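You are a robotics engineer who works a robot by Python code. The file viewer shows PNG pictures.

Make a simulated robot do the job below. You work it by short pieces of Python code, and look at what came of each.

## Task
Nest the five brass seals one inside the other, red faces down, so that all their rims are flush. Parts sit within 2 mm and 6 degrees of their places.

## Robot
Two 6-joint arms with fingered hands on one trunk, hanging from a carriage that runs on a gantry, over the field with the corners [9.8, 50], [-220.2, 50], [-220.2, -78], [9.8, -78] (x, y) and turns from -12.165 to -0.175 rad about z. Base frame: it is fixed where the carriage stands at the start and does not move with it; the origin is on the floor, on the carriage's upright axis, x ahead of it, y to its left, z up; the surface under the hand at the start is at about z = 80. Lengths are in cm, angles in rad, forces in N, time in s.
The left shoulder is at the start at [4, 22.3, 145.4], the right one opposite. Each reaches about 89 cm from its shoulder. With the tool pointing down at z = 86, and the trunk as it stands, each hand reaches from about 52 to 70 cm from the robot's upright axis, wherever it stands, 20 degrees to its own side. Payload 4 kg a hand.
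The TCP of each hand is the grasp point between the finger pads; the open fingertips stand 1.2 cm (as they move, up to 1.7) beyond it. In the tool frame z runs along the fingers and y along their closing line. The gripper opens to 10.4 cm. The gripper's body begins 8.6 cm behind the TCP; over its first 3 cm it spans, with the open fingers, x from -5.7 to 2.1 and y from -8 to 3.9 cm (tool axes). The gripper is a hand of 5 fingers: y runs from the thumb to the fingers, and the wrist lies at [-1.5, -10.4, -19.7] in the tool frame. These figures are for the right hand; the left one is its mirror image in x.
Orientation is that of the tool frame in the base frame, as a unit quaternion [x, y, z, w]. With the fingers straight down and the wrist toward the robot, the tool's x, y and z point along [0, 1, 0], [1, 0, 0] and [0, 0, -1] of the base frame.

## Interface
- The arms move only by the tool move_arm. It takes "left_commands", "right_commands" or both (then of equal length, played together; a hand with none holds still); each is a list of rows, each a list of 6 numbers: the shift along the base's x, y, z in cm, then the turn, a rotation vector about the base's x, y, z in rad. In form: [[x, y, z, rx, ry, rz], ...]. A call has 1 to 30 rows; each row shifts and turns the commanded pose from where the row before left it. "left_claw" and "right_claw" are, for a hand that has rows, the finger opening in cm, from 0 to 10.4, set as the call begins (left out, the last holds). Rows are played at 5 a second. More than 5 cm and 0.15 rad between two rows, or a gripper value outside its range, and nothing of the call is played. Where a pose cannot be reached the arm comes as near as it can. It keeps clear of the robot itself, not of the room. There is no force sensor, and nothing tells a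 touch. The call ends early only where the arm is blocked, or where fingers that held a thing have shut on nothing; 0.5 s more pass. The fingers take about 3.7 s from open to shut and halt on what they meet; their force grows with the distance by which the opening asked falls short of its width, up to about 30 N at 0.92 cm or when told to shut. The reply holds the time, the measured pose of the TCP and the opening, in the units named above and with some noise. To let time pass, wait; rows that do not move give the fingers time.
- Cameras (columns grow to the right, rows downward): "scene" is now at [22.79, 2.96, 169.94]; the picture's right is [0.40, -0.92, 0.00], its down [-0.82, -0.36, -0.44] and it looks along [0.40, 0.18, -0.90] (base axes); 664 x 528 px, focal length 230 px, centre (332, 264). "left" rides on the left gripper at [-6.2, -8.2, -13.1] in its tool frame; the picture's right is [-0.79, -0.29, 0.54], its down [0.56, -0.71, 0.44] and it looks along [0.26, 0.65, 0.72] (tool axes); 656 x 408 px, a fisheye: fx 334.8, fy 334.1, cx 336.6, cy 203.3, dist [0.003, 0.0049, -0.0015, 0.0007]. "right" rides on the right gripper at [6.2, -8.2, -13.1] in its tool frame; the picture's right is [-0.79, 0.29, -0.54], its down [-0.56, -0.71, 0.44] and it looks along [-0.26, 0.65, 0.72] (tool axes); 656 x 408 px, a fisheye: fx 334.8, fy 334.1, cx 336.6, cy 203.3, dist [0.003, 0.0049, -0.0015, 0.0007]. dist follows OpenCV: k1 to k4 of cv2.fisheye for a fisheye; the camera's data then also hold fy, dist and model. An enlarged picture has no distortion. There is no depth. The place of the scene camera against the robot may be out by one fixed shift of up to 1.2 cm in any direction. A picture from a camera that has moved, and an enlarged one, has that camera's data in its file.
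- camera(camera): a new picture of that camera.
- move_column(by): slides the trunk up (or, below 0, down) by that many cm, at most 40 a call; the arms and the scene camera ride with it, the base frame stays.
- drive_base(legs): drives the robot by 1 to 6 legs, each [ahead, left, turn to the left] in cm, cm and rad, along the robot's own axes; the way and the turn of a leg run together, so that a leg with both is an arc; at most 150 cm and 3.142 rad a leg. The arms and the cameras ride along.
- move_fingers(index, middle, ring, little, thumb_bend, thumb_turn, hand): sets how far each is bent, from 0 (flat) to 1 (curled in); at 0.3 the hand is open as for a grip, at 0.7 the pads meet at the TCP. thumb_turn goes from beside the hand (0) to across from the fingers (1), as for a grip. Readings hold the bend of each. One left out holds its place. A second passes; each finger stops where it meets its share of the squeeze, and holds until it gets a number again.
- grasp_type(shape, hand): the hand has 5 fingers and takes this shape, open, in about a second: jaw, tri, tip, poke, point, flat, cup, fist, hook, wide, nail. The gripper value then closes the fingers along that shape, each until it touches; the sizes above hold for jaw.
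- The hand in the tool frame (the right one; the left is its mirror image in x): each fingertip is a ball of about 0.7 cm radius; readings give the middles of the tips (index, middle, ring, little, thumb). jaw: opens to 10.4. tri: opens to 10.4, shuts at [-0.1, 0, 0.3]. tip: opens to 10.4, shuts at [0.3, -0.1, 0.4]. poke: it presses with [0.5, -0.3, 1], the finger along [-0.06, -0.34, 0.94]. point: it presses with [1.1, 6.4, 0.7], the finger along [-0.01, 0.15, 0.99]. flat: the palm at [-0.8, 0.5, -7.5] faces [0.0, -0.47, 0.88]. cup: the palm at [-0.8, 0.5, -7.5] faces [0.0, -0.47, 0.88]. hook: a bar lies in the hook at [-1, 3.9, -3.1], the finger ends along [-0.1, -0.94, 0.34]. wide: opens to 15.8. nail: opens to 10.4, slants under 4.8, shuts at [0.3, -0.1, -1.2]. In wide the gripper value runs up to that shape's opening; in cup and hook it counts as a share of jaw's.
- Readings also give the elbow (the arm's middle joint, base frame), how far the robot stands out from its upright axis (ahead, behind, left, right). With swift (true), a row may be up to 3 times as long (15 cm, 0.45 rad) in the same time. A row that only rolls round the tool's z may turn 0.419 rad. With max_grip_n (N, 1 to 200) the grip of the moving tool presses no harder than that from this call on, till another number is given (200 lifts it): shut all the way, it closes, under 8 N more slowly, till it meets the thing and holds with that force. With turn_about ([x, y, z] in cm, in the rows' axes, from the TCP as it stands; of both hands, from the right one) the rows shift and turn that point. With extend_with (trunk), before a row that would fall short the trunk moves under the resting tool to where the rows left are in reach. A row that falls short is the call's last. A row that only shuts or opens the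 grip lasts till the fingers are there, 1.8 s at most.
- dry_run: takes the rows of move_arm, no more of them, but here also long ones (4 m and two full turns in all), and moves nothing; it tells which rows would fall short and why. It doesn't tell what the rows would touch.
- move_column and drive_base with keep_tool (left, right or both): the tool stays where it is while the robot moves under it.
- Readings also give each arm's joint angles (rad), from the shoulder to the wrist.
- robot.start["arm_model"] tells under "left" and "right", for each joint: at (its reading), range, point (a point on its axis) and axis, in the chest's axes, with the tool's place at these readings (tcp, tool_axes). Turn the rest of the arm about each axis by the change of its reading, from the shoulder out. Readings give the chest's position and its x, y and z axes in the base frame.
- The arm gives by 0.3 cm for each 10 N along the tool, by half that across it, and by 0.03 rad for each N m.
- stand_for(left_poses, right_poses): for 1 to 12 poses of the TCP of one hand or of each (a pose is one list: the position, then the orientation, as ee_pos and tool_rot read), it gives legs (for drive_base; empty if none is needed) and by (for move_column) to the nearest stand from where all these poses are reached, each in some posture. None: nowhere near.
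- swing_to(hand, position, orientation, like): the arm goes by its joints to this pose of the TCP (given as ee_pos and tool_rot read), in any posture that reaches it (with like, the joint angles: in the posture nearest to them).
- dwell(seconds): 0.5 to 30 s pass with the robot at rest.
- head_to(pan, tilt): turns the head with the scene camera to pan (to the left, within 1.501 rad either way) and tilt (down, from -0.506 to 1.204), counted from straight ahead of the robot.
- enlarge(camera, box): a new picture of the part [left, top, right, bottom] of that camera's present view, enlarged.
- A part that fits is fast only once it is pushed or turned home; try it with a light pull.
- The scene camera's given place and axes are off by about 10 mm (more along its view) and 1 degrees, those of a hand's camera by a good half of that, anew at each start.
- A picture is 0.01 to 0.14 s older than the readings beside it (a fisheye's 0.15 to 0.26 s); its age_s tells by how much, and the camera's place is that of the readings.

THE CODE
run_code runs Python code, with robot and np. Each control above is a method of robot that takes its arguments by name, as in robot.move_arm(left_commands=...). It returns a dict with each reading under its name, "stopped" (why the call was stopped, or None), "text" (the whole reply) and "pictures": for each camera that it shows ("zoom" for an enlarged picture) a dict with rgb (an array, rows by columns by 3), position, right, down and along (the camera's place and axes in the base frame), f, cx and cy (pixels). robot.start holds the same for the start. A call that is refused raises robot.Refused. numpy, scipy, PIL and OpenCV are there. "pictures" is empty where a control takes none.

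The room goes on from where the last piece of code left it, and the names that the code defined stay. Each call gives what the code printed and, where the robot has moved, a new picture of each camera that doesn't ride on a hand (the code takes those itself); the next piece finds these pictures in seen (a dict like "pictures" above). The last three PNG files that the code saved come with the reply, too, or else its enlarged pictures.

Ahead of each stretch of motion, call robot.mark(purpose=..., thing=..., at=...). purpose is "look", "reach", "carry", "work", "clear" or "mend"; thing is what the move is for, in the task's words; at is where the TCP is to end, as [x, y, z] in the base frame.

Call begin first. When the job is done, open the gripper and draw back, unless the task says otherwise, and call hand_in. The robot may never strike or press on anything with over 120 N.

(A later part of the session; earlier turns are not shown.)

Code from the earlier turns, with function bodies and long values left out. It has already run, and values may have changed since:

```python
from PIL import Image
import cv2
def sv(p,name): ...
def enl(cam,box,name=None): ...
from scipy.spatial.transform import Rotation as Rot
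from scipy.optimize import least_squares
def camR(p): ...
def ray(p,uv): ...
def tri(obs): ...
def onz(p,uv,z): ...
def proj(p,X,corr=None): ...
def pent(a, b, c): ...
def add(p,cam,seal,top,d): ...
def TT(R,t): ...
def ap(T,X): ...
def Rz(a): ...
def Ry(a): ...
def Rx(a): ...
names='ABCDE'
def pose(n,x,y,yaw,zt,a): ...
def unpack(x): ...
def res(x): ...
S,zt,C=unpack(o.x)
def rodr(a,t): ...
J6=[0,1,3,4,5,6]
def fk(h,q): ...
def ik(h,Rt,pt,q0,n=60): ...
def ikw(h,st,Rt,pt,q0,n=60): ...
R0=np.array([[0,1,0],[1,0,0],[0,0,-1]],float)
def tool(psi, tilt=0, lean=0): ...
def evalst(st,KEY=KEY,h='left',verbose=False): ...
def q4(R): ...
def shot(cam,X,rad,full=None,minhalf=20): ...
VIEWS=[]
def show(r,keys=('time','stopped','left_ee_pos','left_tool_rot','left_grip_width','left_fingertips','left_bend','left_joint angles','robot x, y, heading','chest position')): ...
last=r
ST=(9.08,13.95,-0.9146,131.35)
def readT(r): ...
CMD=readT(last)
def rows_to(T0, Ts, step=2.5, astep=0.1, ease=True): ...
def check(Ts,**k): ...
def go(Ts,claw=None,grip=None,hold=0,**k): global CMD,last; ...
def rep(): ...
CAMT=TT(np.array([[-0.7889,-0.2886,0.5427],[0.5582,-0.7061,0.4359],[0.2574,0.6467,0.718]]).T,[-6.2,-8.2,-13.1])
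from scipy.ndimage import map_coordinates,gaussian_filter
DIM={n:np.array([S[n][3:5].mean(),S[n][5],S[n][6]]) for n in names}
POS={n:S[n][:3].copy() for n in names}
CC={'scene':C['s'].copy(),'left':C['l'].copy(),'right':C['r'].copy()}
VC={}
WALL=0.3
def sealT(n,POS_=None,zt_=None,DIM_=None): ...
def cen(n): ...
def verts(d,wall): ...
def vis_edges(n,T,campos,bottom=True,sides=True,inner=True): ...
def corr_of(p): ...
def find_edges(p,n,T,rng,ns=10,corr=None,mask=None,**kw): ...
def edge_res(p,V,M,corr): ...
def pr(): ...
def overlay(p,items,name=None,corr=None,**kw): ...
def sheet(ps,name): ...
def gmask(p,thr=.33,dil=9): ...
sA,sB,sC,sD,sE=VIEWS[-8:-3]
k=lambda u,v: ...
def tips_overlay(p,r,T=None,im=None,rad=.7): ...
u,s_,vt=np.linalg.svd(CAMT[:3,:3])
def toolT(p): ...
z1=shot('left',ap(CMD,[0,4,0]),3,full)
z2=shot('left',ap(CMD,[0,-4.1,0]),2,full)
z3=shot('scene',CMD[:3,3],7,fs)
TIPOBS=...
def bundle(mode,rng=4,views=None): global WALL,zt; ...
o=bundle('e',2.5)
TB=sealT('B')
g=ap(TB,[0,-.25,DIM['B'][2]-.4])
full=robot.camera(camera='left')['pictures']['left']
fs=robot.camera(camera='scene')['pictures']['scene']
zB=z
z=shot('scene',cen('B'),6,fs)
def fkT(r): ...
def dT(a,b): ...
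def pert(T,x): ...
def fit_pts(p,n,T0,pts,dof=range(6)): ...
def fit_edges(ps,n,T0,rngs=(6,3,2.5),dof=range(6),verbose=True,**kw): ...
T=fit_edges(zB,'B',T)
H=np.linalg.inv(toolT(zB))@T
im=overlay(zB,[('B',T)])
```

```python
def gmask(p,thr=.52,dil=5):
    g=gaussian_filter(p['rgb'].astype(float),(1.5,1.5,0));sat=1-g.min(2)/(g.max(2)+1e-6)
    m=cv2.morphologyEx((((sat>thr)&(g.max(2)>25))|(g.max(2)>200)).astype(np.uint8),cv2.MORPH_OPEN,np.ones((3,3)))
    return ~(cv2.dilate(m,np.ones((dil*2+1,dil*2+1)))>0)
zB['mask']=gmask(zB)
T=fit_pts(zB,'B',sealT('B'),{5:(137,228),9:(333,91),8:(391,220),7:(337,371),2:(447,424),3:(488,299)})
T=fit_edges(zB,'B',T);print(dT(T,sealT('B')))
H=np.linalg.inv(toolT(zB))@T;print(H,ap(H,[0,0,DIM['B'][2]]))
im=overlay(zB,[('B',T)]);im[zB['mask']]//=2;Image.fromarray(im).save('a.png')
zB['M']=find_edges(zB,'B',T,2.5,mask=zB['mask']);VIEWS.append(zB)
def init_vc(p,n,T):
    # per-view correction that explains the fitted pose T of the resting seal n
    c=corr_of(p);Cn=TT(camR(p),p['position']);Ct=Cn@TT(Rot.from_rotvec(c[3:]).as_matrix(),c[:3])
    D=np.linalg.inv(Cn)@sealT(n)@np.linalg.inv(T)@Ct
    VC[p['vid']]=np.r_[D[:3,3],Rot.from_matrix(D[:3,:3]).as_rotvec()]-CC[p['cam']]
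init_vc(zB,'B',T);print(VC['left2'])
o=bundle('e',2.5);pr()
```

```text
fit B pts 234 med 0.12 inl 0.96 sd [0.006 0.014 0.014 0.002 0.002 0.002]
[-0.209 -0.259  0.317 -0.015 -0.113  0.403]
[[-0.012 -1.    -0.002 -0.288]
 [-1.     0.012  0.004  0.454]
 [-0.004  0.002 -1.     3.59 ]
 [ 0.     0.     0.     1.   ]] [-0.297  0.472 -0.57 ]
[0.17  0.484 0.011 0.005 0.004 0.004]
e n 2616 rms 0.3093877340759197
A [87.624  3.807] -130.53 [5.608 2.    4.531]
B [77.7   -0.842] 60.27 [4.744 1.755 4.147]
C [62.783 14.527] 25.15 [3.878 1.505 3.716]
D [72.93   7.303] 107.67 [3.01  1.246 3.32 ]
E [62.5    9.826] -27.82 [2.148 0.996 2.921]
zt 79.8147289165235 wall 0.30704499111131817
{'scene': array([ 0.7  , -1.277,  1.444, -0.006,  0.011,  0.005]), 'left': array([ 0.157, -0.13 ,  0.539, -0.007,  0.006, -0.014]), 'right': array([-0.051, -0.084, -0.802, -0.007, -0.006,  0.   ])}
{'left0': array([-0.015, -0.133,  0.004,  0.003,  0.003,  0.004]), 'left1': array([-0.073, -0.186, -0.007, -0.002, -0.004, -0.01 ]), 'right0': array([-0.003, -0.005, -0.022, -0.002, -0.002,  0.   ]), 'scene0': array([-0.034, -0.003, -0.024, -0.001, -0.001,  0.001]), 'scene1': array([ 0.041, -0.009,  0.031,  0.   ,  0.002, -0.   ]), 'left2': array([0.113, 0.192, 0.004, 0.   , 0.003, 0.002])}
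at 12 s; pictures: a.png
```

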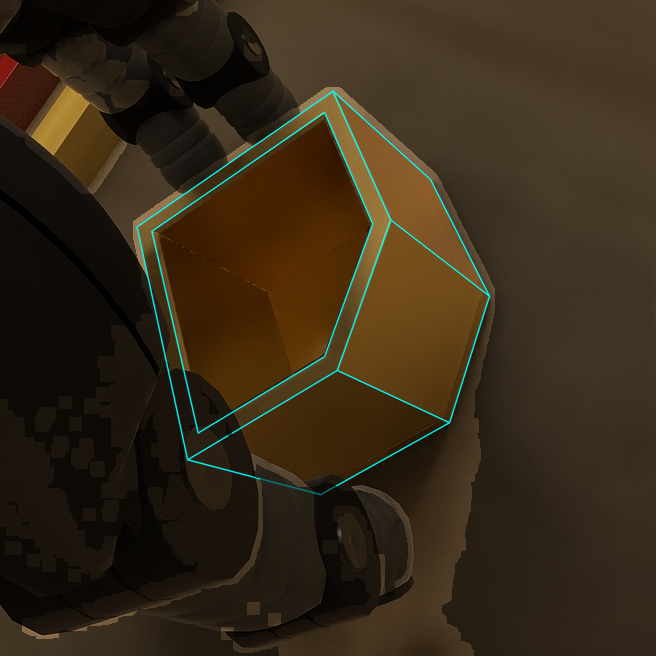

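```python
def setpose(p,Tt):
    Cc=Tt@CAMT;p['position']=Cc[:3,3].copy();p['right'],p['down'],p['along']=Cc[:3,:3].T.copy()
FK1=fkT({'left_joint angles':[0.59,0.602,0.0,1.11,1.148,-1.649,-1.351]})
for p in VIEWS:
    if p['vid']=='left1': setpose(p,FK1)
    if p['vid']=='left2': setpose(p,fkT(last))
    if p['vid']=='left0': setpose(p,TT(R0,[54.1,26.48,110.3]))
def freeze():
    for p in VIEWS:
        if 'M' not in p: p['M']=find_edges(p,p['seal'],sealT(p['seal']),2.5,mask=p.get('mask'),inner=p['cam']!='scene')
for v,n in [('left1','B'),('left0','B')]:
    p=[p for p in VIEWS if p['vid']==v and p['seal']==n][0];VC[v][:3]=0
    T=fit_edges(p,n,sealT(n),rngs=(12,8,5,3) if v=='left1' else (5,3),dof=[0,1,2],inner=False);init_vc(p,n,T)
o=bundle('e',5);o=bundle('e',2.5);freeze();pr()
Tg=CMD.copy();Tg[:3,3]+=CMD[:3,:3]@[0,.42,-.15]
r=go([Tg],claw=0,grip=12,hold=5)
print(last['left_bend'])
```

```text
fit B pts 185 med 0.28 inl 0.92 sd [0.002 0.009 0.022]
fit B pts 123 med 0.29 inl 0.98 sd [0.04  0.029 0.053]
e n 2635 rms 0.34782447200354966
e n 2619 rms 0.30685346689059584
A [87.602  3.772] -130.53 [5.595 1.996 4.519]
B [77.699 -0.865] 60.27 [4.733 1.751 4.137]
C [62.822 14.472] 25.15 [3.87  1.5   3.707]
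D [72.943  7.261] 107.65 [3.003 1.243 3.314]
E [62.538  9.781] -27.84 [2.143 0.994 2.915]
zt 79.84005171494142 wall 0.30636514844395063
{'scene': array([ 0.754, -1.311,  1.647, -0.006,  0.011,  0.005]), 'left': array([ 0.154, -0.102,  0.51 , -0.006,  0.006, -0.013]), 'right': array([-0.067, -0.104, -0.72 , -0.007, -0.006,  0.001])}
{'left0': array([-0.012, -0.033,  0.033,  0.001,  0.003,  0.004]), 'left1': array([-0.068, -0.135, -0.006, -0.003, -0.005, -0.011]), 'right0': array([-0.004, -0.007, -0.02 , -0.002, -0.002,  0.   ]), 'scene0': array([-0.02 , -0.004, -0.015, -0.001, -0.   ,  0.001]), 'scene1': array([ 0.028, -0.01 ,  0.022,  0.   ,  0.002, -0.   ]), 'left2': array([ 0.036,  0.14 , -0.037,  0.001,  0.002,  0.003])}
rows 1 err 0.01 margin 0.46 maxdq 0.03 smin 4.5 [ 0.633  0.527  0.887  1.063 -1.543 -1.503]
t 13.8 pos [77.89 -1.15 83.54] dpos [0.033 0.18  0.068] drot [-0.192  0.17  -0.231] w 4.18 tips [[-0.8, 2.73, 0.43], [1.08, 2.6, 0.33], [-0.07, -3.15, 0.37]] chest [9.08, 14.06, 131.36] q [0.632, 0.531, 0.0, 0.883, 1.068, -1.545, -1.51]
[0.55, 0.55, 0.96, 0.97, 0.53, 1.0]
at 14 s; pictures: scene
```

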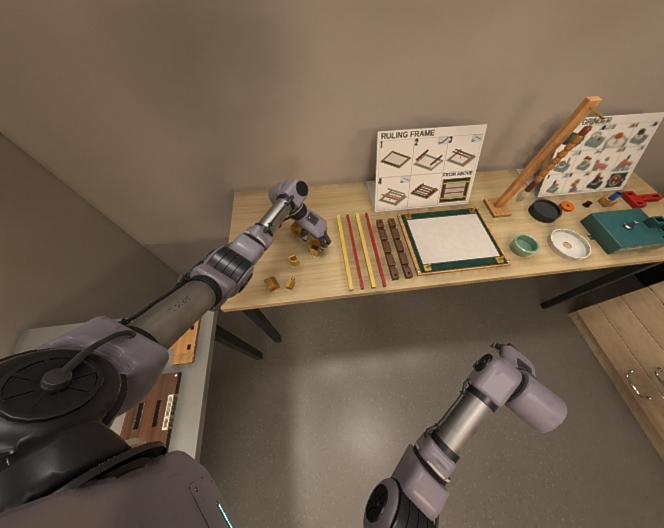

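```python
NV=[2];LOG=[]
def look():
    global full,fs,TK
    NV[0]+=1;TK=fkT(last)
    full=robot.camera(camera='left')['pictures']['left'];fs=robot.camera(camera='scene')['pictures']['scene']
    LOG.append((NV[0],CMD.copy(),TK,readT(last),toolT(full),last['left_joint angles']))
    print('fk-cmd',dT(TK,CMD),'cam-fk',dT(toolT(full),TK))
def lshot(X,rad,seal=None):
    z=shot('left',X,rad,full)
    if z is None: return None
    setpose(z,TK);z['vid']='left%d'%NV[0];z['seal']=seal;z['mask']=gmask(z);return z
def sshot(X,rad,seal=None):
    z=shot('scene',X,rad,fs);z['vid']='scene1';z['seal']=seal;z['mask']=gmask(z)
    for k_ in ('position','right','down','along'): z[k_]=sA[k_]
    return z
look();z=lshot(cen('B')+[0,0,1],5.5,'B');zs=sshot(cen('B'),6,'B')
overlay(z,[('B',sealT('B'))],'a.png');overlay(zs,[('B',sealT('B'))],'b.png');
```

```text
fk-cmd [-0.002  0.222 -0.057 -0.079  0.14  -0.192] cam-fk [-0.04  -0.105  0.076 -0.049 -0.066 -0.123]
at 14 s; pictures: a.png, b.png
```

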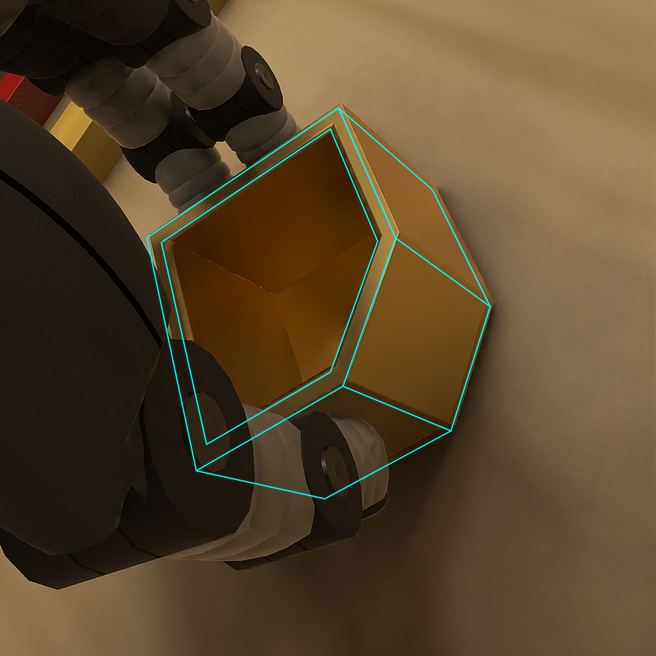

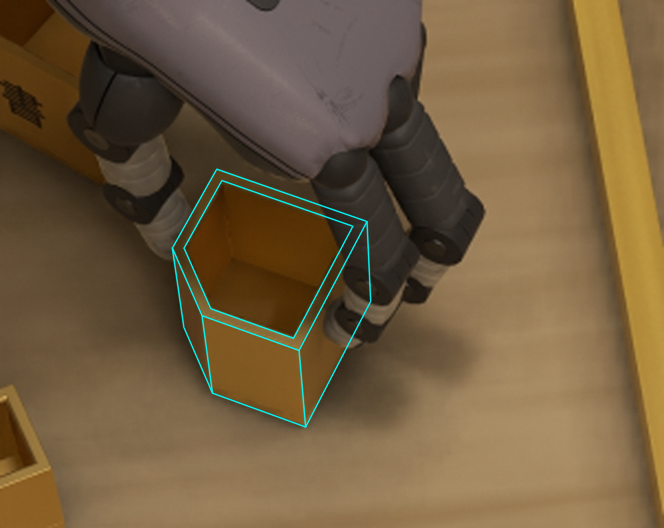

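```python
T=fit_edges(z,'B',sealT('B'),rngs=(8,5,3,2.5));HB=np.linalg.inv(TK)@T;print(dT(T,sealT('B')))
TA=sealT('A');tgt=TA@TT(np.eye(3),[0,0,DIM['A'][2]+1.5])@np.linalg.inv(np.linalg.inv(CMD)@sealT('B'))
print(tgt)
p0=CMD[:3,3];p1=tgt[:3,3]
W=[TT(CMD[:3,:3],p0+[0,0,1.5]),TT(tool(-95),p0+[0.5,0.2,5.]),TT(tool(-50),p0+[2.8,1.2,6.6]),TT(tool(10),p1+[-2,-1,.6]),tgt]
robot.mark(purpose='carry',thing='second largest brass seal',at=(p1-[0,0,4]).tolist())
r=go(W,step=1.2,astep=.12)
look();z=lshot(cen('A')+[0,0,4.5],7,'B');zs=sshot(cen('A')+[0,0,4],7,'B')
overlay(z,[('B',TK@HB),('A',TA)],'a.png');overlay(zs,[('B',TK@HB),('A',TA)],'b.png');sv(full,'c.png')
```

```text
fit B pts 219 med 0.12 inl 0.96 sd [0.006 0.015 0.015 0.002 0.002 0.002]
[-0.111  0.052  0.045  0.118 -0.029  0.355]
[[-0.759  0.651  0.    87.535]
 [ 0.651  0.759  0.     4.258]
 [ 0.     0.    -1.    89.491]
 [ 0.     0.     0.     1.   ]]
rows 29 err 0.01 margin 0.44 maxdq 0.15 smin 4.7 [ 0.7    0.33   0.842 -0.395 -1.564  1.562]
t 20.2 pos [87.55  4.29 89.49] dpos [ 0.015  0.032 -0.001] drot [-0.187 -0.175 -0.015] w 4.04 tips [[-0.78, 2.63, 0.39], [1.03, 2.64, 0.41], [-0.07, -3.15, 0.37]] chest [9.06, 14.06, 131.36] q [0.698, 0.332, 0.0, 0.846, -0.394, -1.56, 1.566]
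fk-cmd [ 0.119  0.049  0.034 -0.215 -0.315  0.077] cam-fk [-0.116 -0.048  0.124  0.075  0.081 -0.064]
at 20 s; pictures: scene, a.png, b.png, c.png
```

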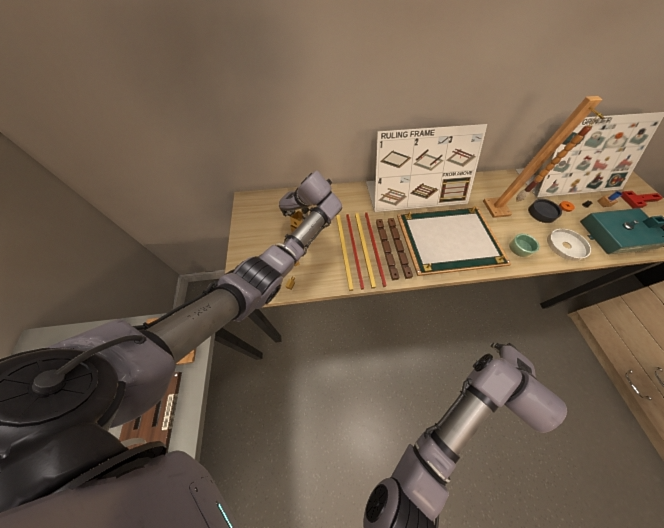

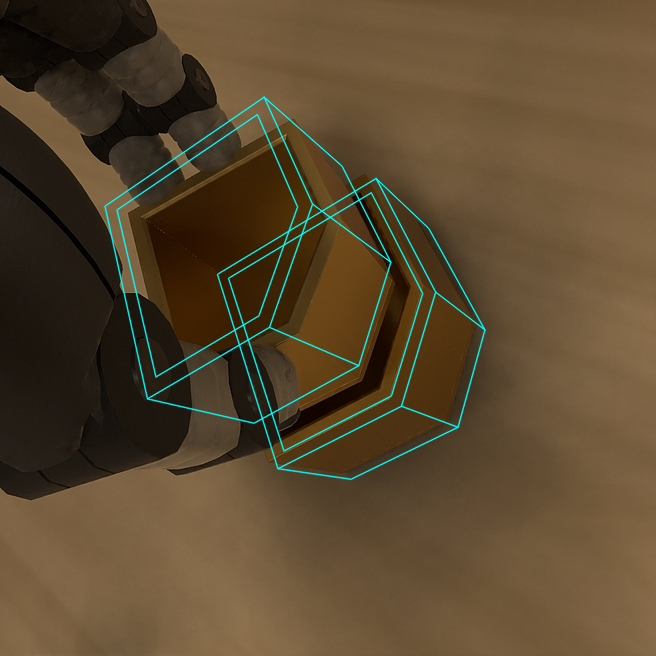

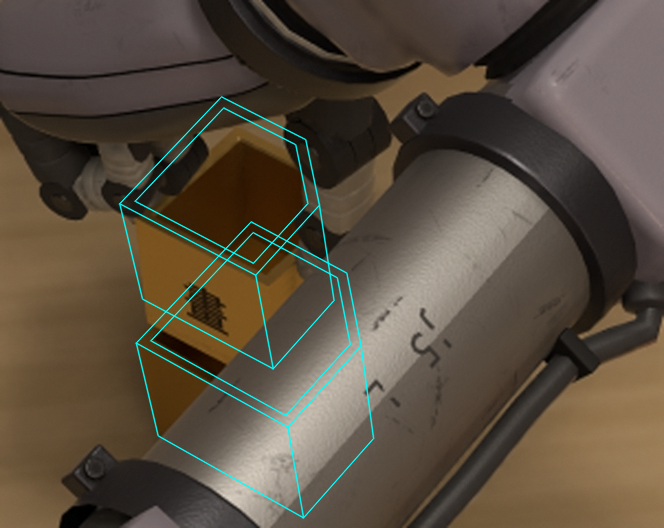

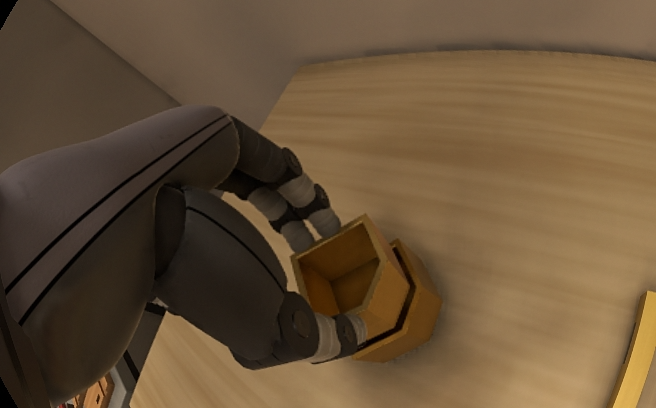

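```python
def bright(im,g=.6,s=1.5): 
    im=(255*(np.asarray(im)/255.)**g).astype(np.uint8);return cv2.resize(im,None,fx=s,fy=s,interpolation=cv2.INTER_CUBIC)
Tb=fit_pts(z,'B',TK@HB,{5:(128,213),9:(292,120),8:(337,226),7:(306,338),2:(360,381),3:(389,279)})
Tb=fit_edges(z,'B',Tb)
def sil(p,n,T,dil=4):
    m=np.zeros(p['rgb'].shape[:2],np.uint8);U=proj(p,ap(T,verts(DIM[n],WALL)),corr_of(p));cv2.fillConvexPoly(m,cv2.convexHull(U.astype(np.int32)),1);return cv2.dilate(m,np.ones((2*dil+1,2*dil+1)))>0
za=dict(z);za['mask']=z['mask']|sil(z,'B',Tb);za['seal']='A'
Ta=fit_pts(za,'A',TA,{9:(365,174),3:(472,325),2:(446,421)},dof=[0,1])
Ta=fit_edges(za,'A',Ta,dof=[0,1,2,5]);print('A',dT(Ta,TA));print('B rel A',dT(Tb,Ta),'A top',DIM['A'][2]);print('slip',dT(Tb,TK@HB))
print('top in hand',ap(np.linalg.inv(TK)@Tb,verts(DIM['B'],WALL)[5:10]))
Image.fromarray(bright(z['rgb'])).save('a.png');Image.fromarray(bright(overlay(z,[('B',Tb),('A',Ta)]))).save('b.png');overlay(zs,[('B',Tb),('A',Ta)],'c.png');
```

```text
fit B pts 162 med 0.26 inl 0.89 sd [0.013 0.023 0.024 0.003 0.003 0.004]
fit A pts 155 med 0.2 inl 0.97 sd [0.005 0.018 0.048 0.003]
A [0.023 0.26  0.183 0.    0.    0.448]
B rel A [-0.034  0.271  4.648  2.448  5.636  0.268] A top 4.518946746117804
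slip [-0.28   0.35  -1.325  2.815  5.753  0.077]
top in hand [[ 2.012  2.427  0.557]
 [ 1.946 -2.303  0.411]
 [-1.018 -2.272  0.736]
 [-2.734 -0.504  0.982]
 [-2.693  2.476  1.074]]
at 20 s; pictures: a.png, b.png, c.png
```

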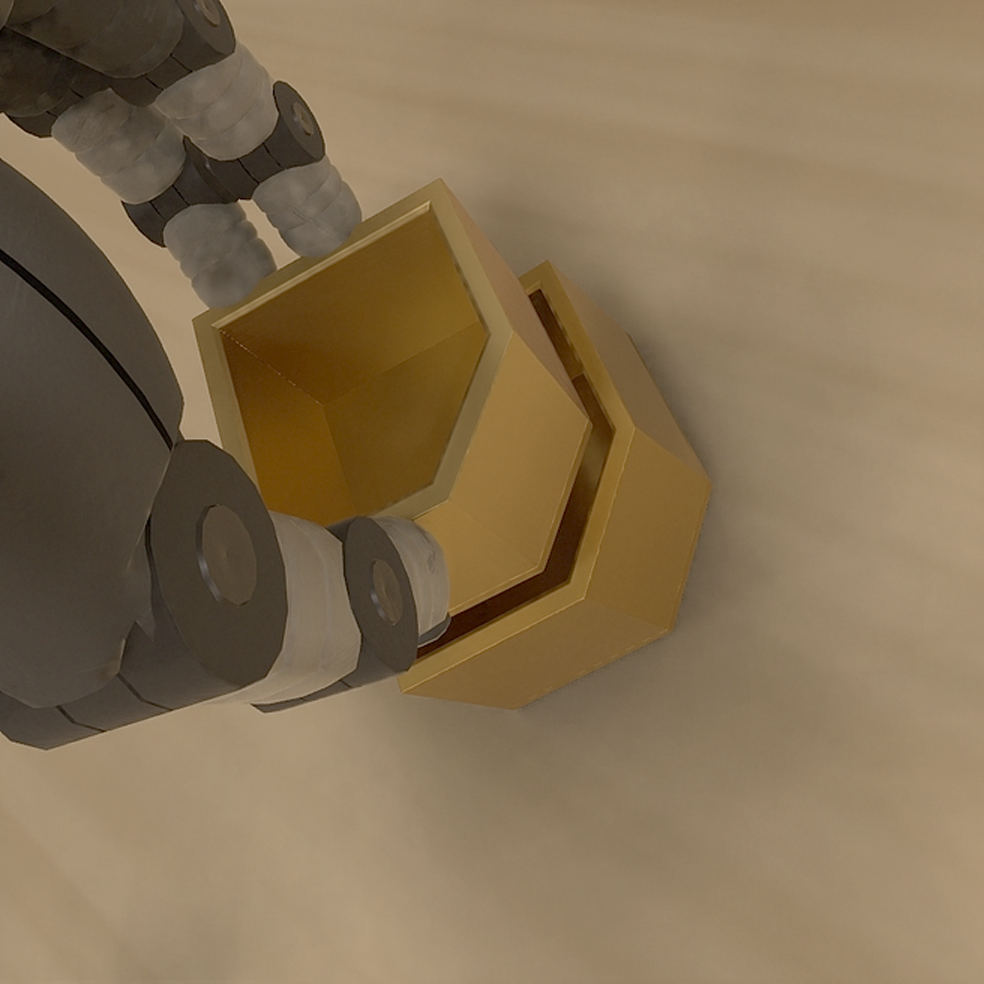

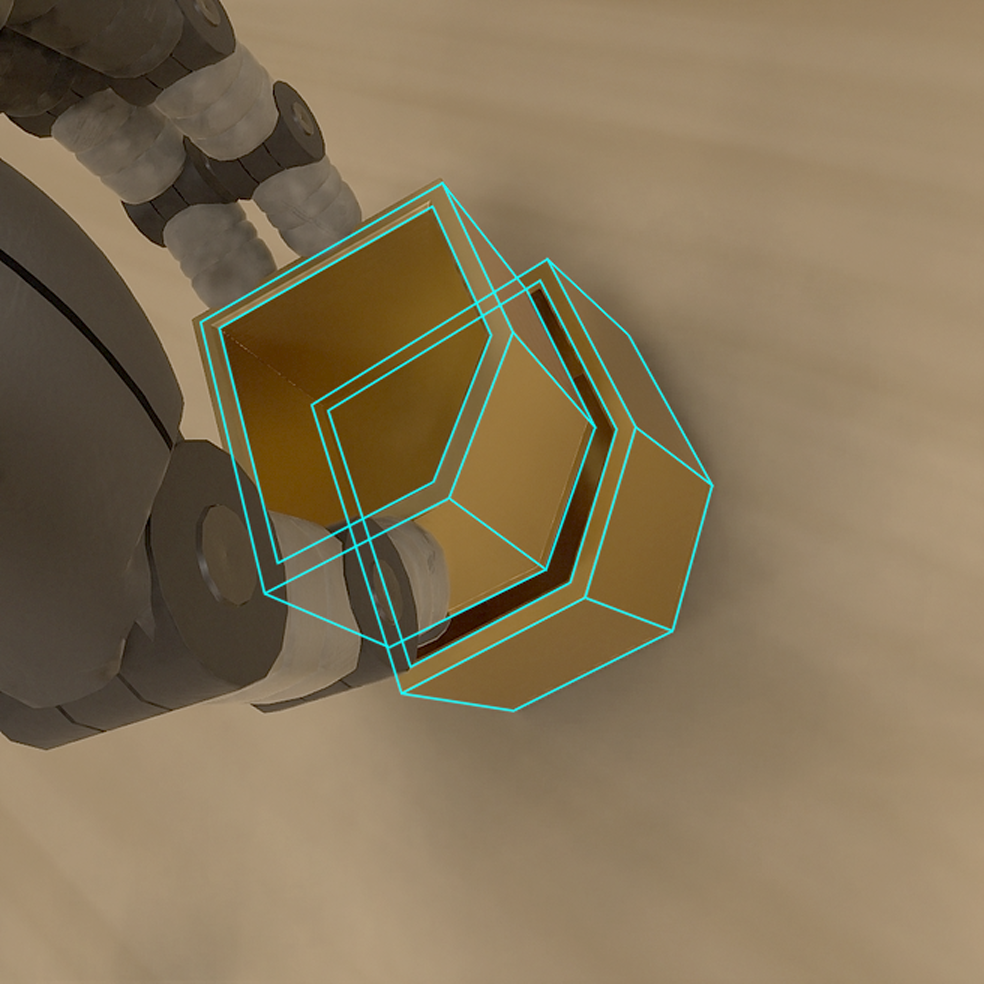

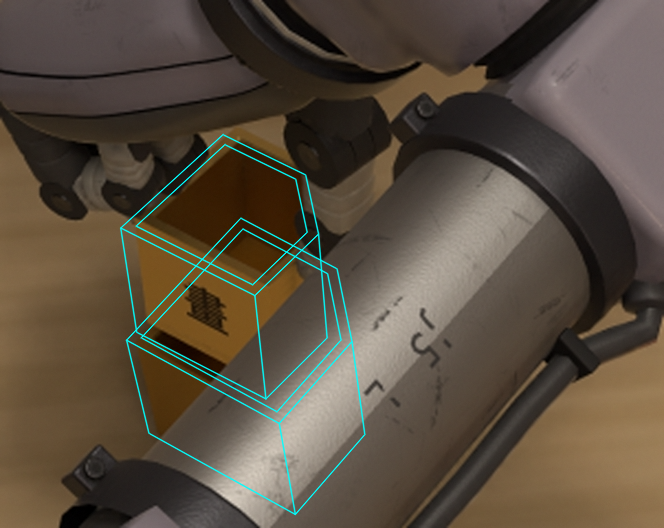

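```python
P15=lambda d:{k:(v[0]/1.5-.5,v[1]/1.5-.5) for k,v in d.items()}
Tb=fit_pts(z,'B',Tb,P15({5:(191,319),9:(442,178),8:(513,333),7:(449,498),2:(543,571),3:(588,423),10:(211,324),14:(431,199)}))
print('B rel A',dT(Tb,Ta))
Tb=fit_edges(z,'B',Tb,rngs=(2.5,2))
print('B rel A',dT(Tb,Ta),'A top',DIM['A'][2]);print('slip',dT(Tb,TK@HB))
print('top in hand',ap(np.linalg.inv(TK)@Tb,verts(DIM['B'],WALL)[5:10]))
print('bottom in A',ap(np.linalg.inv(Ta)@Tb,verts(DIM['B'],WALL)[:5])-verts(DIM['B'],WALL)[:5])
zold=z;look();z=lshot(cen('A')+[0,0,4.5],7,'B');zs=sshot(cen('A')+[0,0,4],7,'B')
Image.fromarray(bright(overlay(z,[('B',Tb),('A',Ta)]))).save('b.png');overlay(zs,[('B',Tb),('A',Ta)],'c.png');
```

```text
B rel A [-0.053  0.243  4.957  4.118  5.752  0.38 ]
fit B pts 164 med 0.2 inl 0.95 sd [0.012 0.019 0.021 0.003 0.003 0.003]
B rel A [-0.049  0.156  5.017  3.478  5.411  0.333] A top 4.518946746117804
slip [-0.294  0.235 -0.957  3.845  5.53   0.144]
top in hand [[ 1.908  2.261  0.133]
 [ 1.841 -2.471  0.064]
 [-1.12  -2.435  0.415]
 [-2.834 -0.663  0.646]
 [-2.792  2.319  0.69 ]]
bottom in A [[-0.076 -0.138  5.247]
 [-0.076 -0.107  5.313]
 [-0.091 -0.126  4.982]
 [-0.1   -0.148  4.762]
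 [-0.099 -0.168  4.721]]
fk-cmd [ 0.119  0.049  0.034 -0.215 -0.315  0.077] cam-fk [-0.116 -0.048  0.124  0.075  0.081 -0.064]
at 20 s; pictures: b.png, c.png
```

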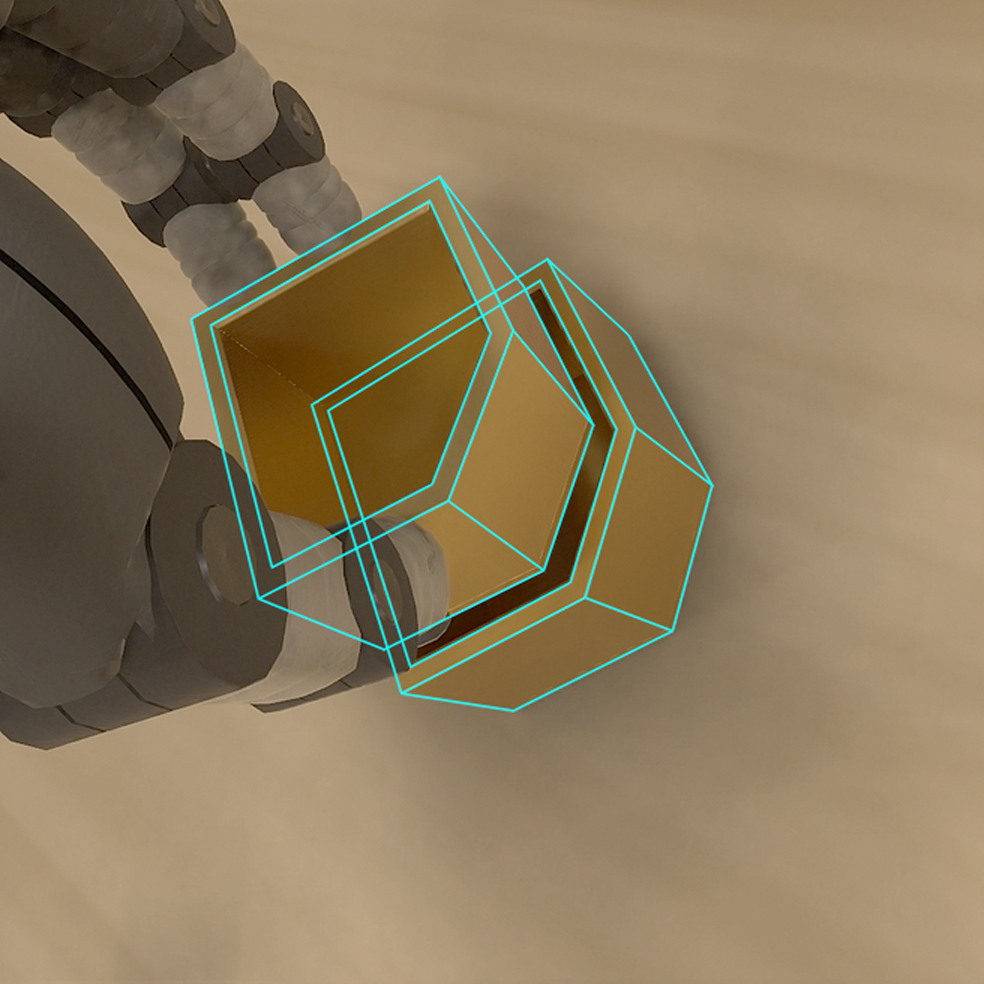

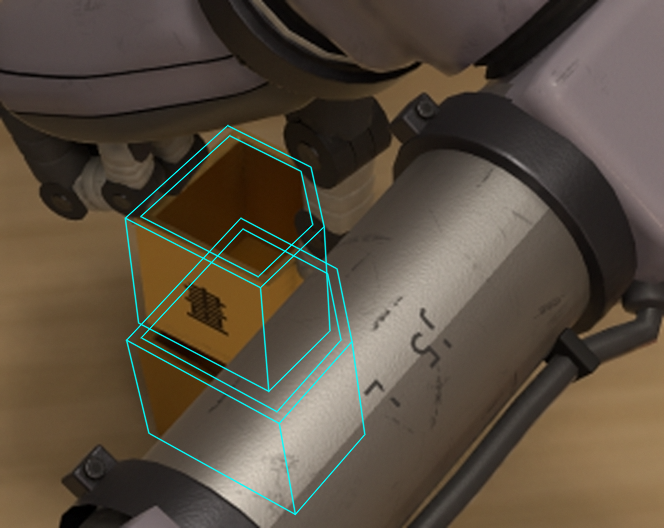

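```python
za=dict(z);za['mask']=z['mask']|sil(z,'B',Tb);za['seal']='A'
Ta=fit_edges(za,'A',Ta,dof=[0,1,2,5],rngs=(2.5,2));print('A',dT(Ta,TA))
Ta6=fit_edges(za,'A',Ta,rngs=(2.5,2));print('A6',dT(Ta6,TA))
Tbw=TA@np.linalg.inv(Ta)@Tb
zs=shot('scene',cen('A')+[0,0,4],5,fs,minhalf=12);zs['vid']='scene1'
for k_ in ('position','right','down','along'): zs[k_]=sA[k_]
Image.fromarray(bright(overlay(zs,[('B',Tbw),('A',TA)]))).save('b.png');Image.fromarray(bright(zs['rgb'])).save('a.png');print(z['age_s'],zs['age_s'],zs['f'])
```

```text
fit A pts 154 med 0.19 inl 0.99 sd [0.005 0.018 0.05  0.003]
A [0.023 0.258 0.19  0.    0.    0.425]
fit A pts 156 med 0.12 inl 0.99 sd [0.011 0.017 0.056 0.004 0.002 0.003]
A6 [ 0.035  0.259  0.215  0.117 -0.203  0.358]
0.226 0.055 3686.3
at 20 s; pictures: b.png, a.png
```

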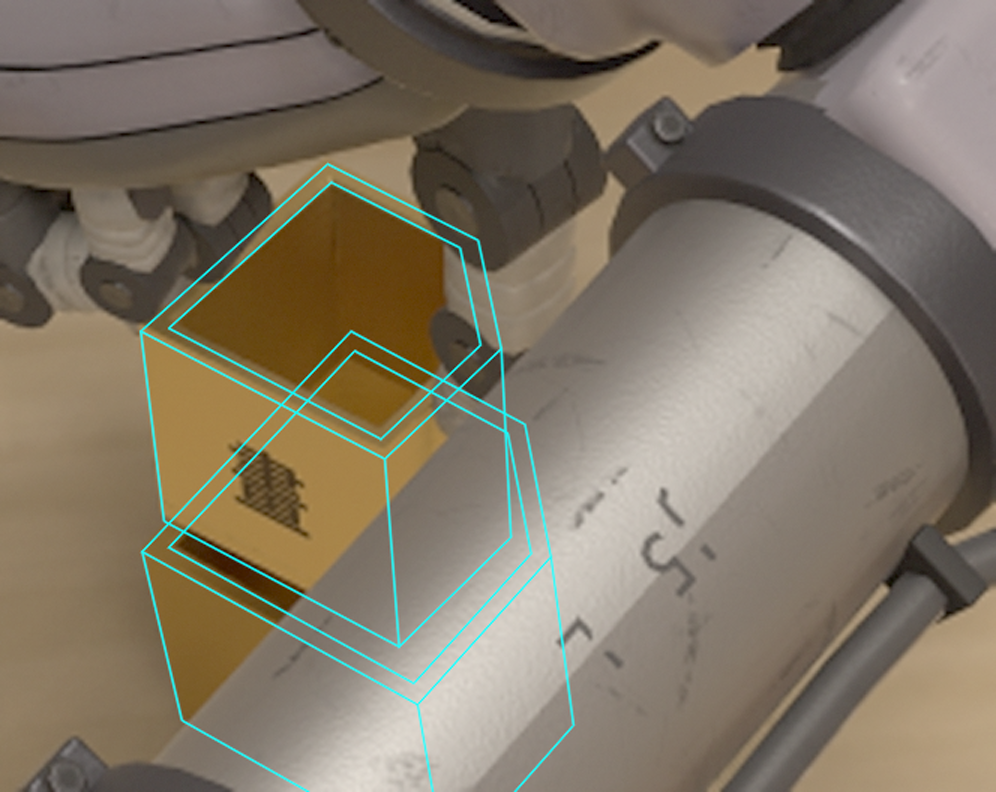

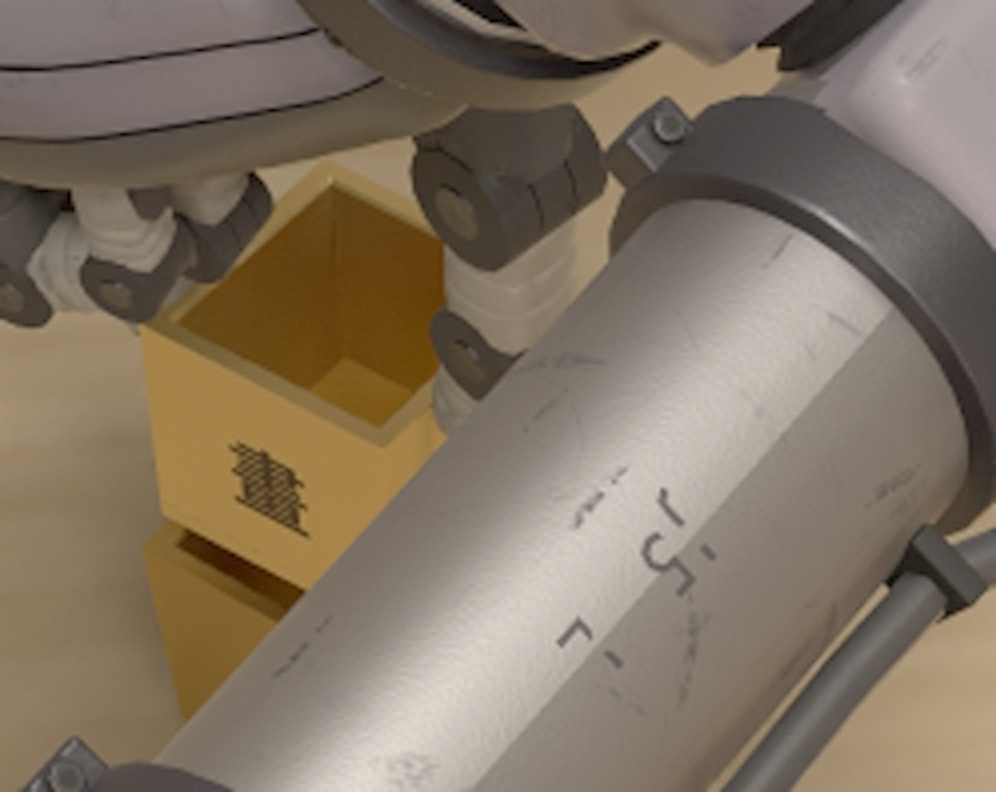

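```python
def Tz(h): return TT(np.eye(3),[0,0,h])
K=np.linalg.inv(Tb)@CMD;hA=DIM['A'][2];HB=np.linalg.inv(TK)@Tb;TaB=Ta.copy()
r=go([Ta@Tz(hA+.45)@K,Ta@Tz(hA-1.5)@K],step=.35,astep=.06)
look();z=lshot(cen('A')+[0,0,3],6,'B');zs=sshot(cen('A')+[0,0,3],7,'B')
Image.fromarray(bright(z['rgb'])).save('a.png');Image.fromarray(bright(overlay(z,[('B',TK@HB),('A',Ta)]))).save('b.png');overlay(zs,[('A',TA)],'c.png');
```

```text
rows 9 err 0.02 margin 0.45 maxdq 0.09 smin 7.2 [ 0.584  0.329  0.96  -0.393 -1.49   1.65 ]
t 22.3 pos [87.14  4.42 87.57] dpos [-0.025  0.05   0.106] drot [-0.209  0.05  -0.112] w 4.05 tips [[-0.78, 2.63, 0.39], [1.03, 2.64, 0.41], [0.01, -3.19, 0.4]] chest [9.07, 14.05, 131.36] q [0.581, 0.332, 0.0, 0.962, -0.387, -1.487, 1.651]
fk-cmd [ 0.068  0.124 -0.056 -0.2   -0.009  0.003] cam-fk [-0.069  0.112  0.042  0.065  0.037 -0.132]
at 22 s; pictures: scene, a.png, b.png, c.png
```

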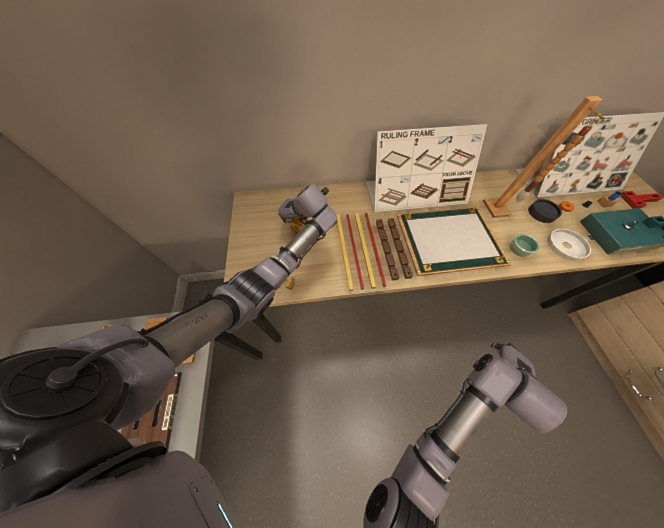

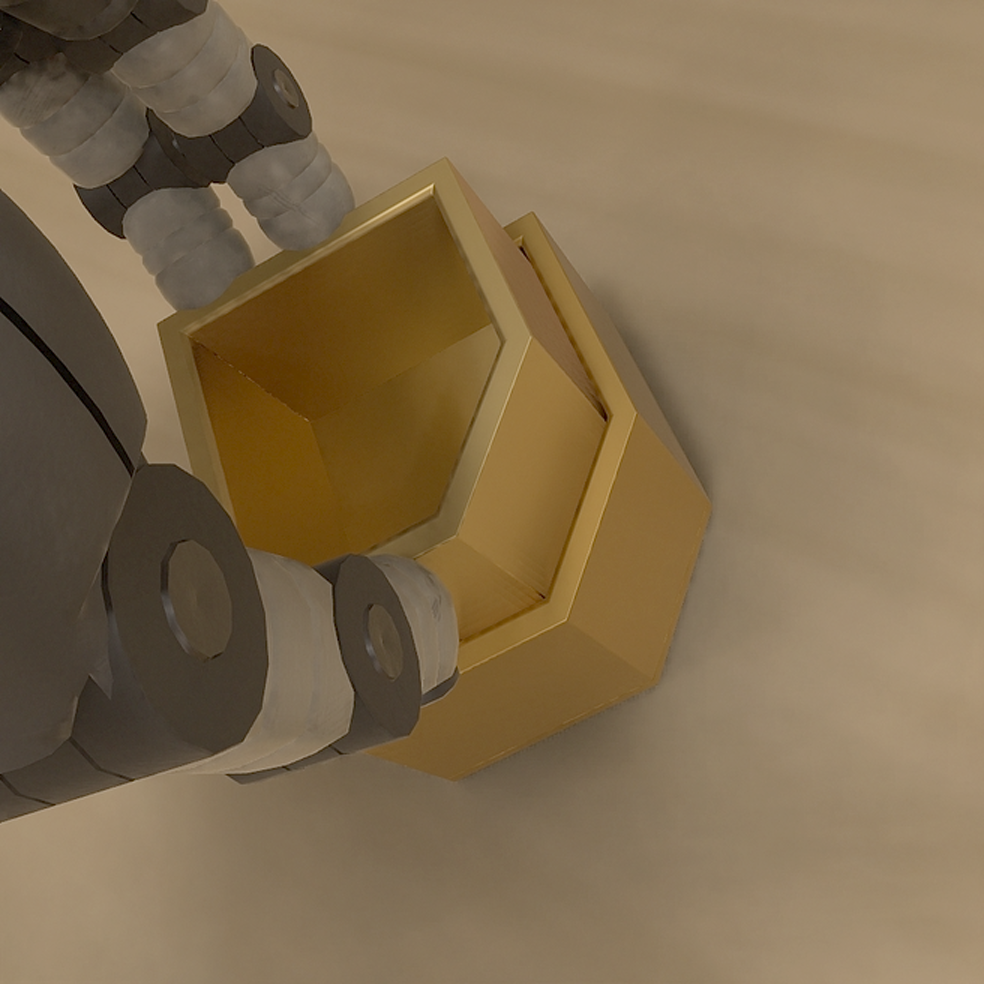

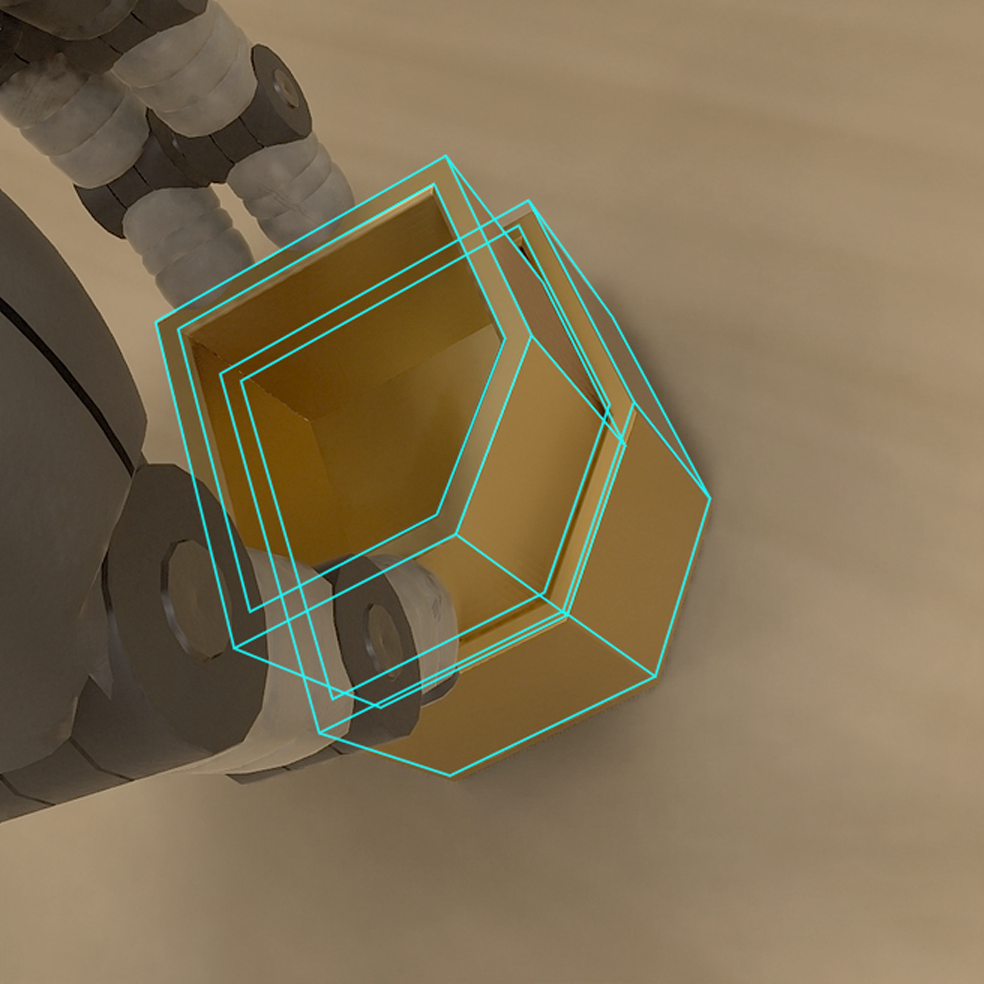

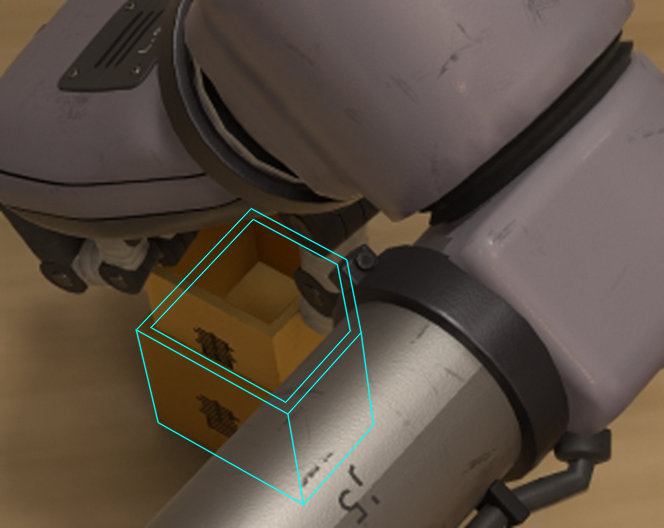

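```python
r=go([Ta@Tz(hA-3.15)@K],step=.5)
robot.mark(purpose='clear',thing='second largest brass seal',at=(CMD[:3,3]+[0,0,4]).tolist())
r=go([CMD],claw=6.0,hold=2)
look();z=lshot(cen('A')+[0,0,1.5],5.5,'A')
Image.fromarray(bright(z['rgb'])).save('a.png');sv(full,'b.png')
```

```text
rows 4 err 0.00 margin 0.53 maxdq 0.02 smin 7.5 [ 0.586  0.32   0.904 -0.402 -1.442  1.675]
t 23.6 pos [87.34  4.44 85.85] dpos [0.175 0.07  0.036] drot [-0.108  0.012  0.002] w 4.05 tips [[-0.78, 2.63, 0.39], [0.97, 2.55, 0.21], [0.01, -3.19, 0.4]] chest [9.06, 14.05, 131.36] q [0.586, 0.323, 0.0, 0.902, -0.398, -1.438, 1.676]
rows 1 err 0.00 margin 0.57 maxdq 0.00 smin 7.5 [ 0.586  0.32   0.904 -0.402 -1.442  1.675]
t 25.3 pos [87.17  4.47 85.68] dpos [ 0.005  0.1   -0.134] drot [-0.322  0.092 -0.011] w 6.08 tips [[-0.93, 3.68, 0.39], [1.0, 3.68, 0.42], [0.0, -3.93, 0.23]] chest [9.08, 14.06, 131.36] q [0.586, 0.323, 0.0, 0.901, -0.398, -1.436, 1.676]
fk-cmd [ 0.113  0.067 -0.085 -0.204 -0.019 -0.037] cam-fk [-0.138  0.08  -0.145 -0.061 -0.093 -0.047]
at 25 s; pictures: scene, a.png, b.png
```

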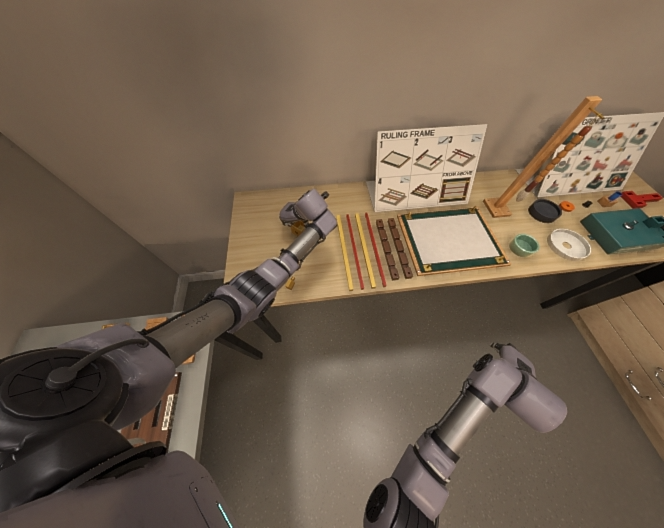

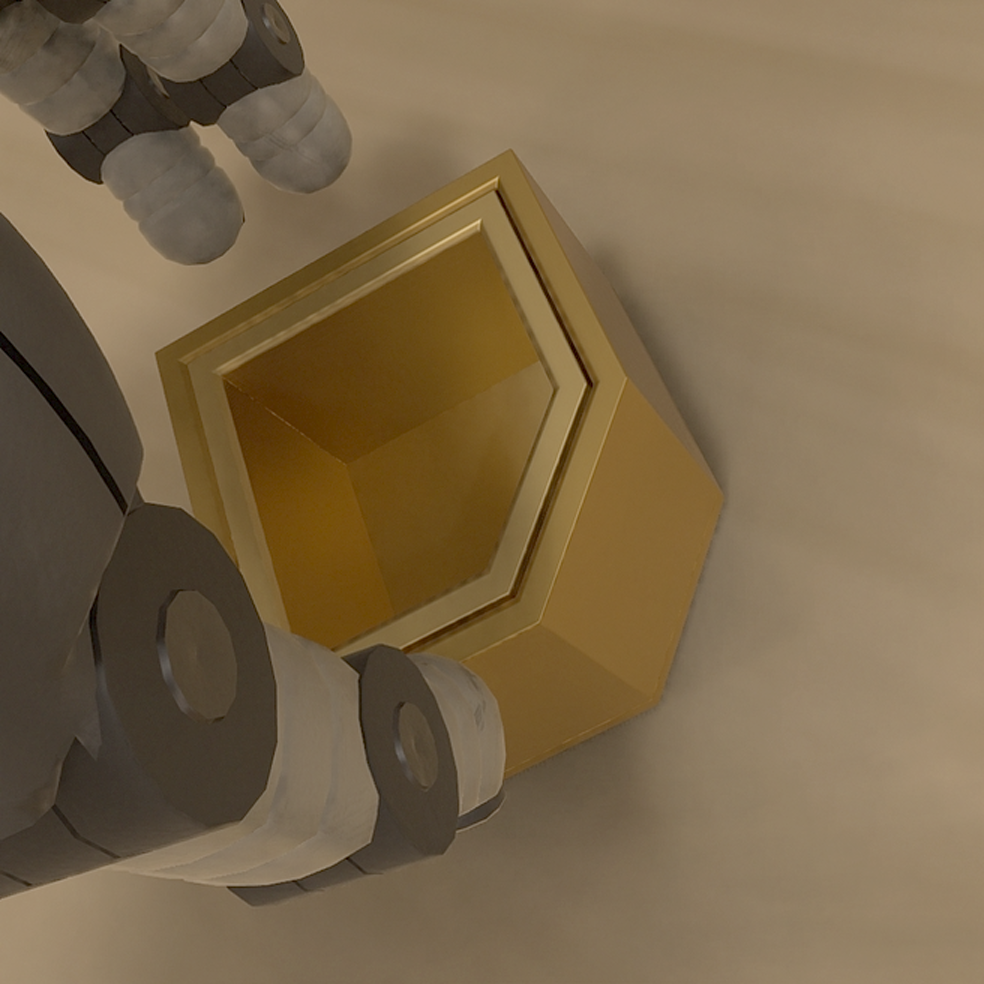

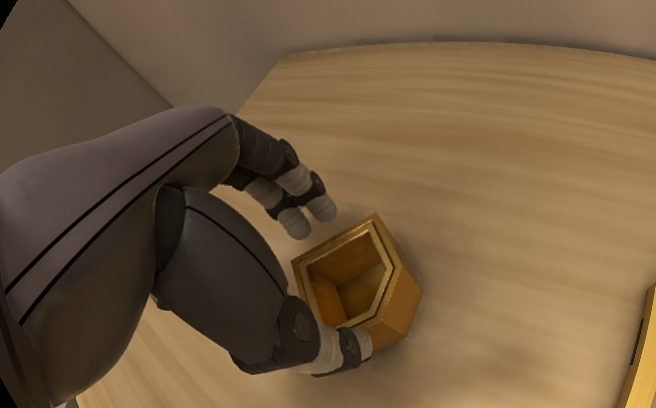

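```python
Ta=fit_pts(z,'A',Ta,P15({5:(155,354),9:(511,149),8:(626,379),7:(541,621),2:(659,703),3:(724,495)}))
Ta=fit_edges(z,'A',Ta,rngs=(2.5,2));print('A',dT(Ta,TA))
Tb=fit_edges(z,'B',Ta@Tz(hA-DIM['B'][2]),rngs=(4,2.5,2),dof=[0,1,5],bottom=False,sides=False);print('B in A',dT(np.linalg.inv(Ta)@Tb,Tz(hA-DIM['B'][2])))
Image.fromarray(bright(overlay(z,[('B',Tb),('A',Ta)],bottom=False,sides=False))).save('b.png')
z['M']=find_edges(z,'A',Ta,2,mask=z['mask']);VIEWS.append(z);init_vc(z,'A',Ta)
o=bundle('e',2.5);pr()
TC=sealT('C');psiC=np.degrees(POS['C'][2])-90;RC=tool(psiC,-35)
mid=ap(TC,[-DIM['C'][0]/2+0.92,0,DIM['C'][2]-0.6]);gC=mid-RC@[1.0,-0.2,0.4];GC=TT(RC,gC);print(gC)
for nm,t in [('idx',[-.8,2.3,.4]),('mid',[1,2.3,.4]),('th',[0,-2.7,.35])]: print(nm,ap(np.linalg.inv(TC)@GC,t)+[DIM['C'][0]/2,0,0])
p0=CMD[:3,3]
W=[TT(CMD[:3,:3],p0+[0,0,1.5]),TT(tool(20,0),p0+[-2,1,4.5]),TT(tool(-40,-12),[77,10,90]),TT(RC,gC+[0.6,0.3,4.8])]
check(W,step=2.,astep=.12)
```

```text
fit A pts 203 med 0.22 inl 1.0 sd [0.009 0.012 0.015 0.002 0.002 0.002]
A [-0.026  0.239  0.152 -0.005 -0.205  0.338]
fit B pts 140 med 0.19 inl 0.94 sd [0.004 0.002 0.003]
B in A [ 0.001 -0.006  0.     0.    -0.    -0.098]
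e n 2754 rms 0.30530330701740416
A [87.548  3.846] -130.38 [5.588 1.996 4.515]
B [77.668 -0.806] 60.39 [4.726 1.748 4.131]
C [62.779 14.476] 25.27 [3.864 1.498 3.702]
D [72.901  7.298] 107.78 [2.998 1.241 3.31 ]
E [62.506  9.792] -27.71 [2.14  0.992 2.91 ]
zt 79.94482612612158 wall 0.30530396033099927
{'scene': array([ 0.83 , -1.319,  1.67 , -0.006,  0.01 ,  0.003]), 'left': array([ 0.18 , -0.128,  0.441, -0.007,  0.005, -0.013]), 'right': array([-0.042, -0.148, -0.738, -0.006, -0.007, -0.001])}
{'left0': array([-0.016, -0.028,  0.034,  0.001,  0.002,  0.003]), 'left1': array([-0.077, -0.169, -0.014, -0.003, -0.005, -0.013]), 'right0': array([-0.003, -0.009, -0.021, -0.002, -0.002, -0.   ]), 'scene0': array([-0.021,  0.004, -0.019, -0.001, -0.   ,  0.001]), 'scene1': array([ 0.029, -0.017,  0.026,  0.   ,  0.001, -0.   ]), 'left2': array([ 0.023,  0.108, -0.049,  0.001,  0.002,  0.002]), 'left7': array([ 0.102,  0.06 ,  0.02 , -0.001,  0.003,  0.004])}
[65.137 15.368 81.766]
idx [1.952 2.5   1.628]
mid [0.92  2.5   3.102]
th [ 1.535 -2.5    2.312]
rows 23 err 0.02 margin 0.42 maxdq 0.51 smin 1.3 [-0.574  1.362  1.619  2.438 -0.659 -0.747]
at 25 s; pictures: b.png
```

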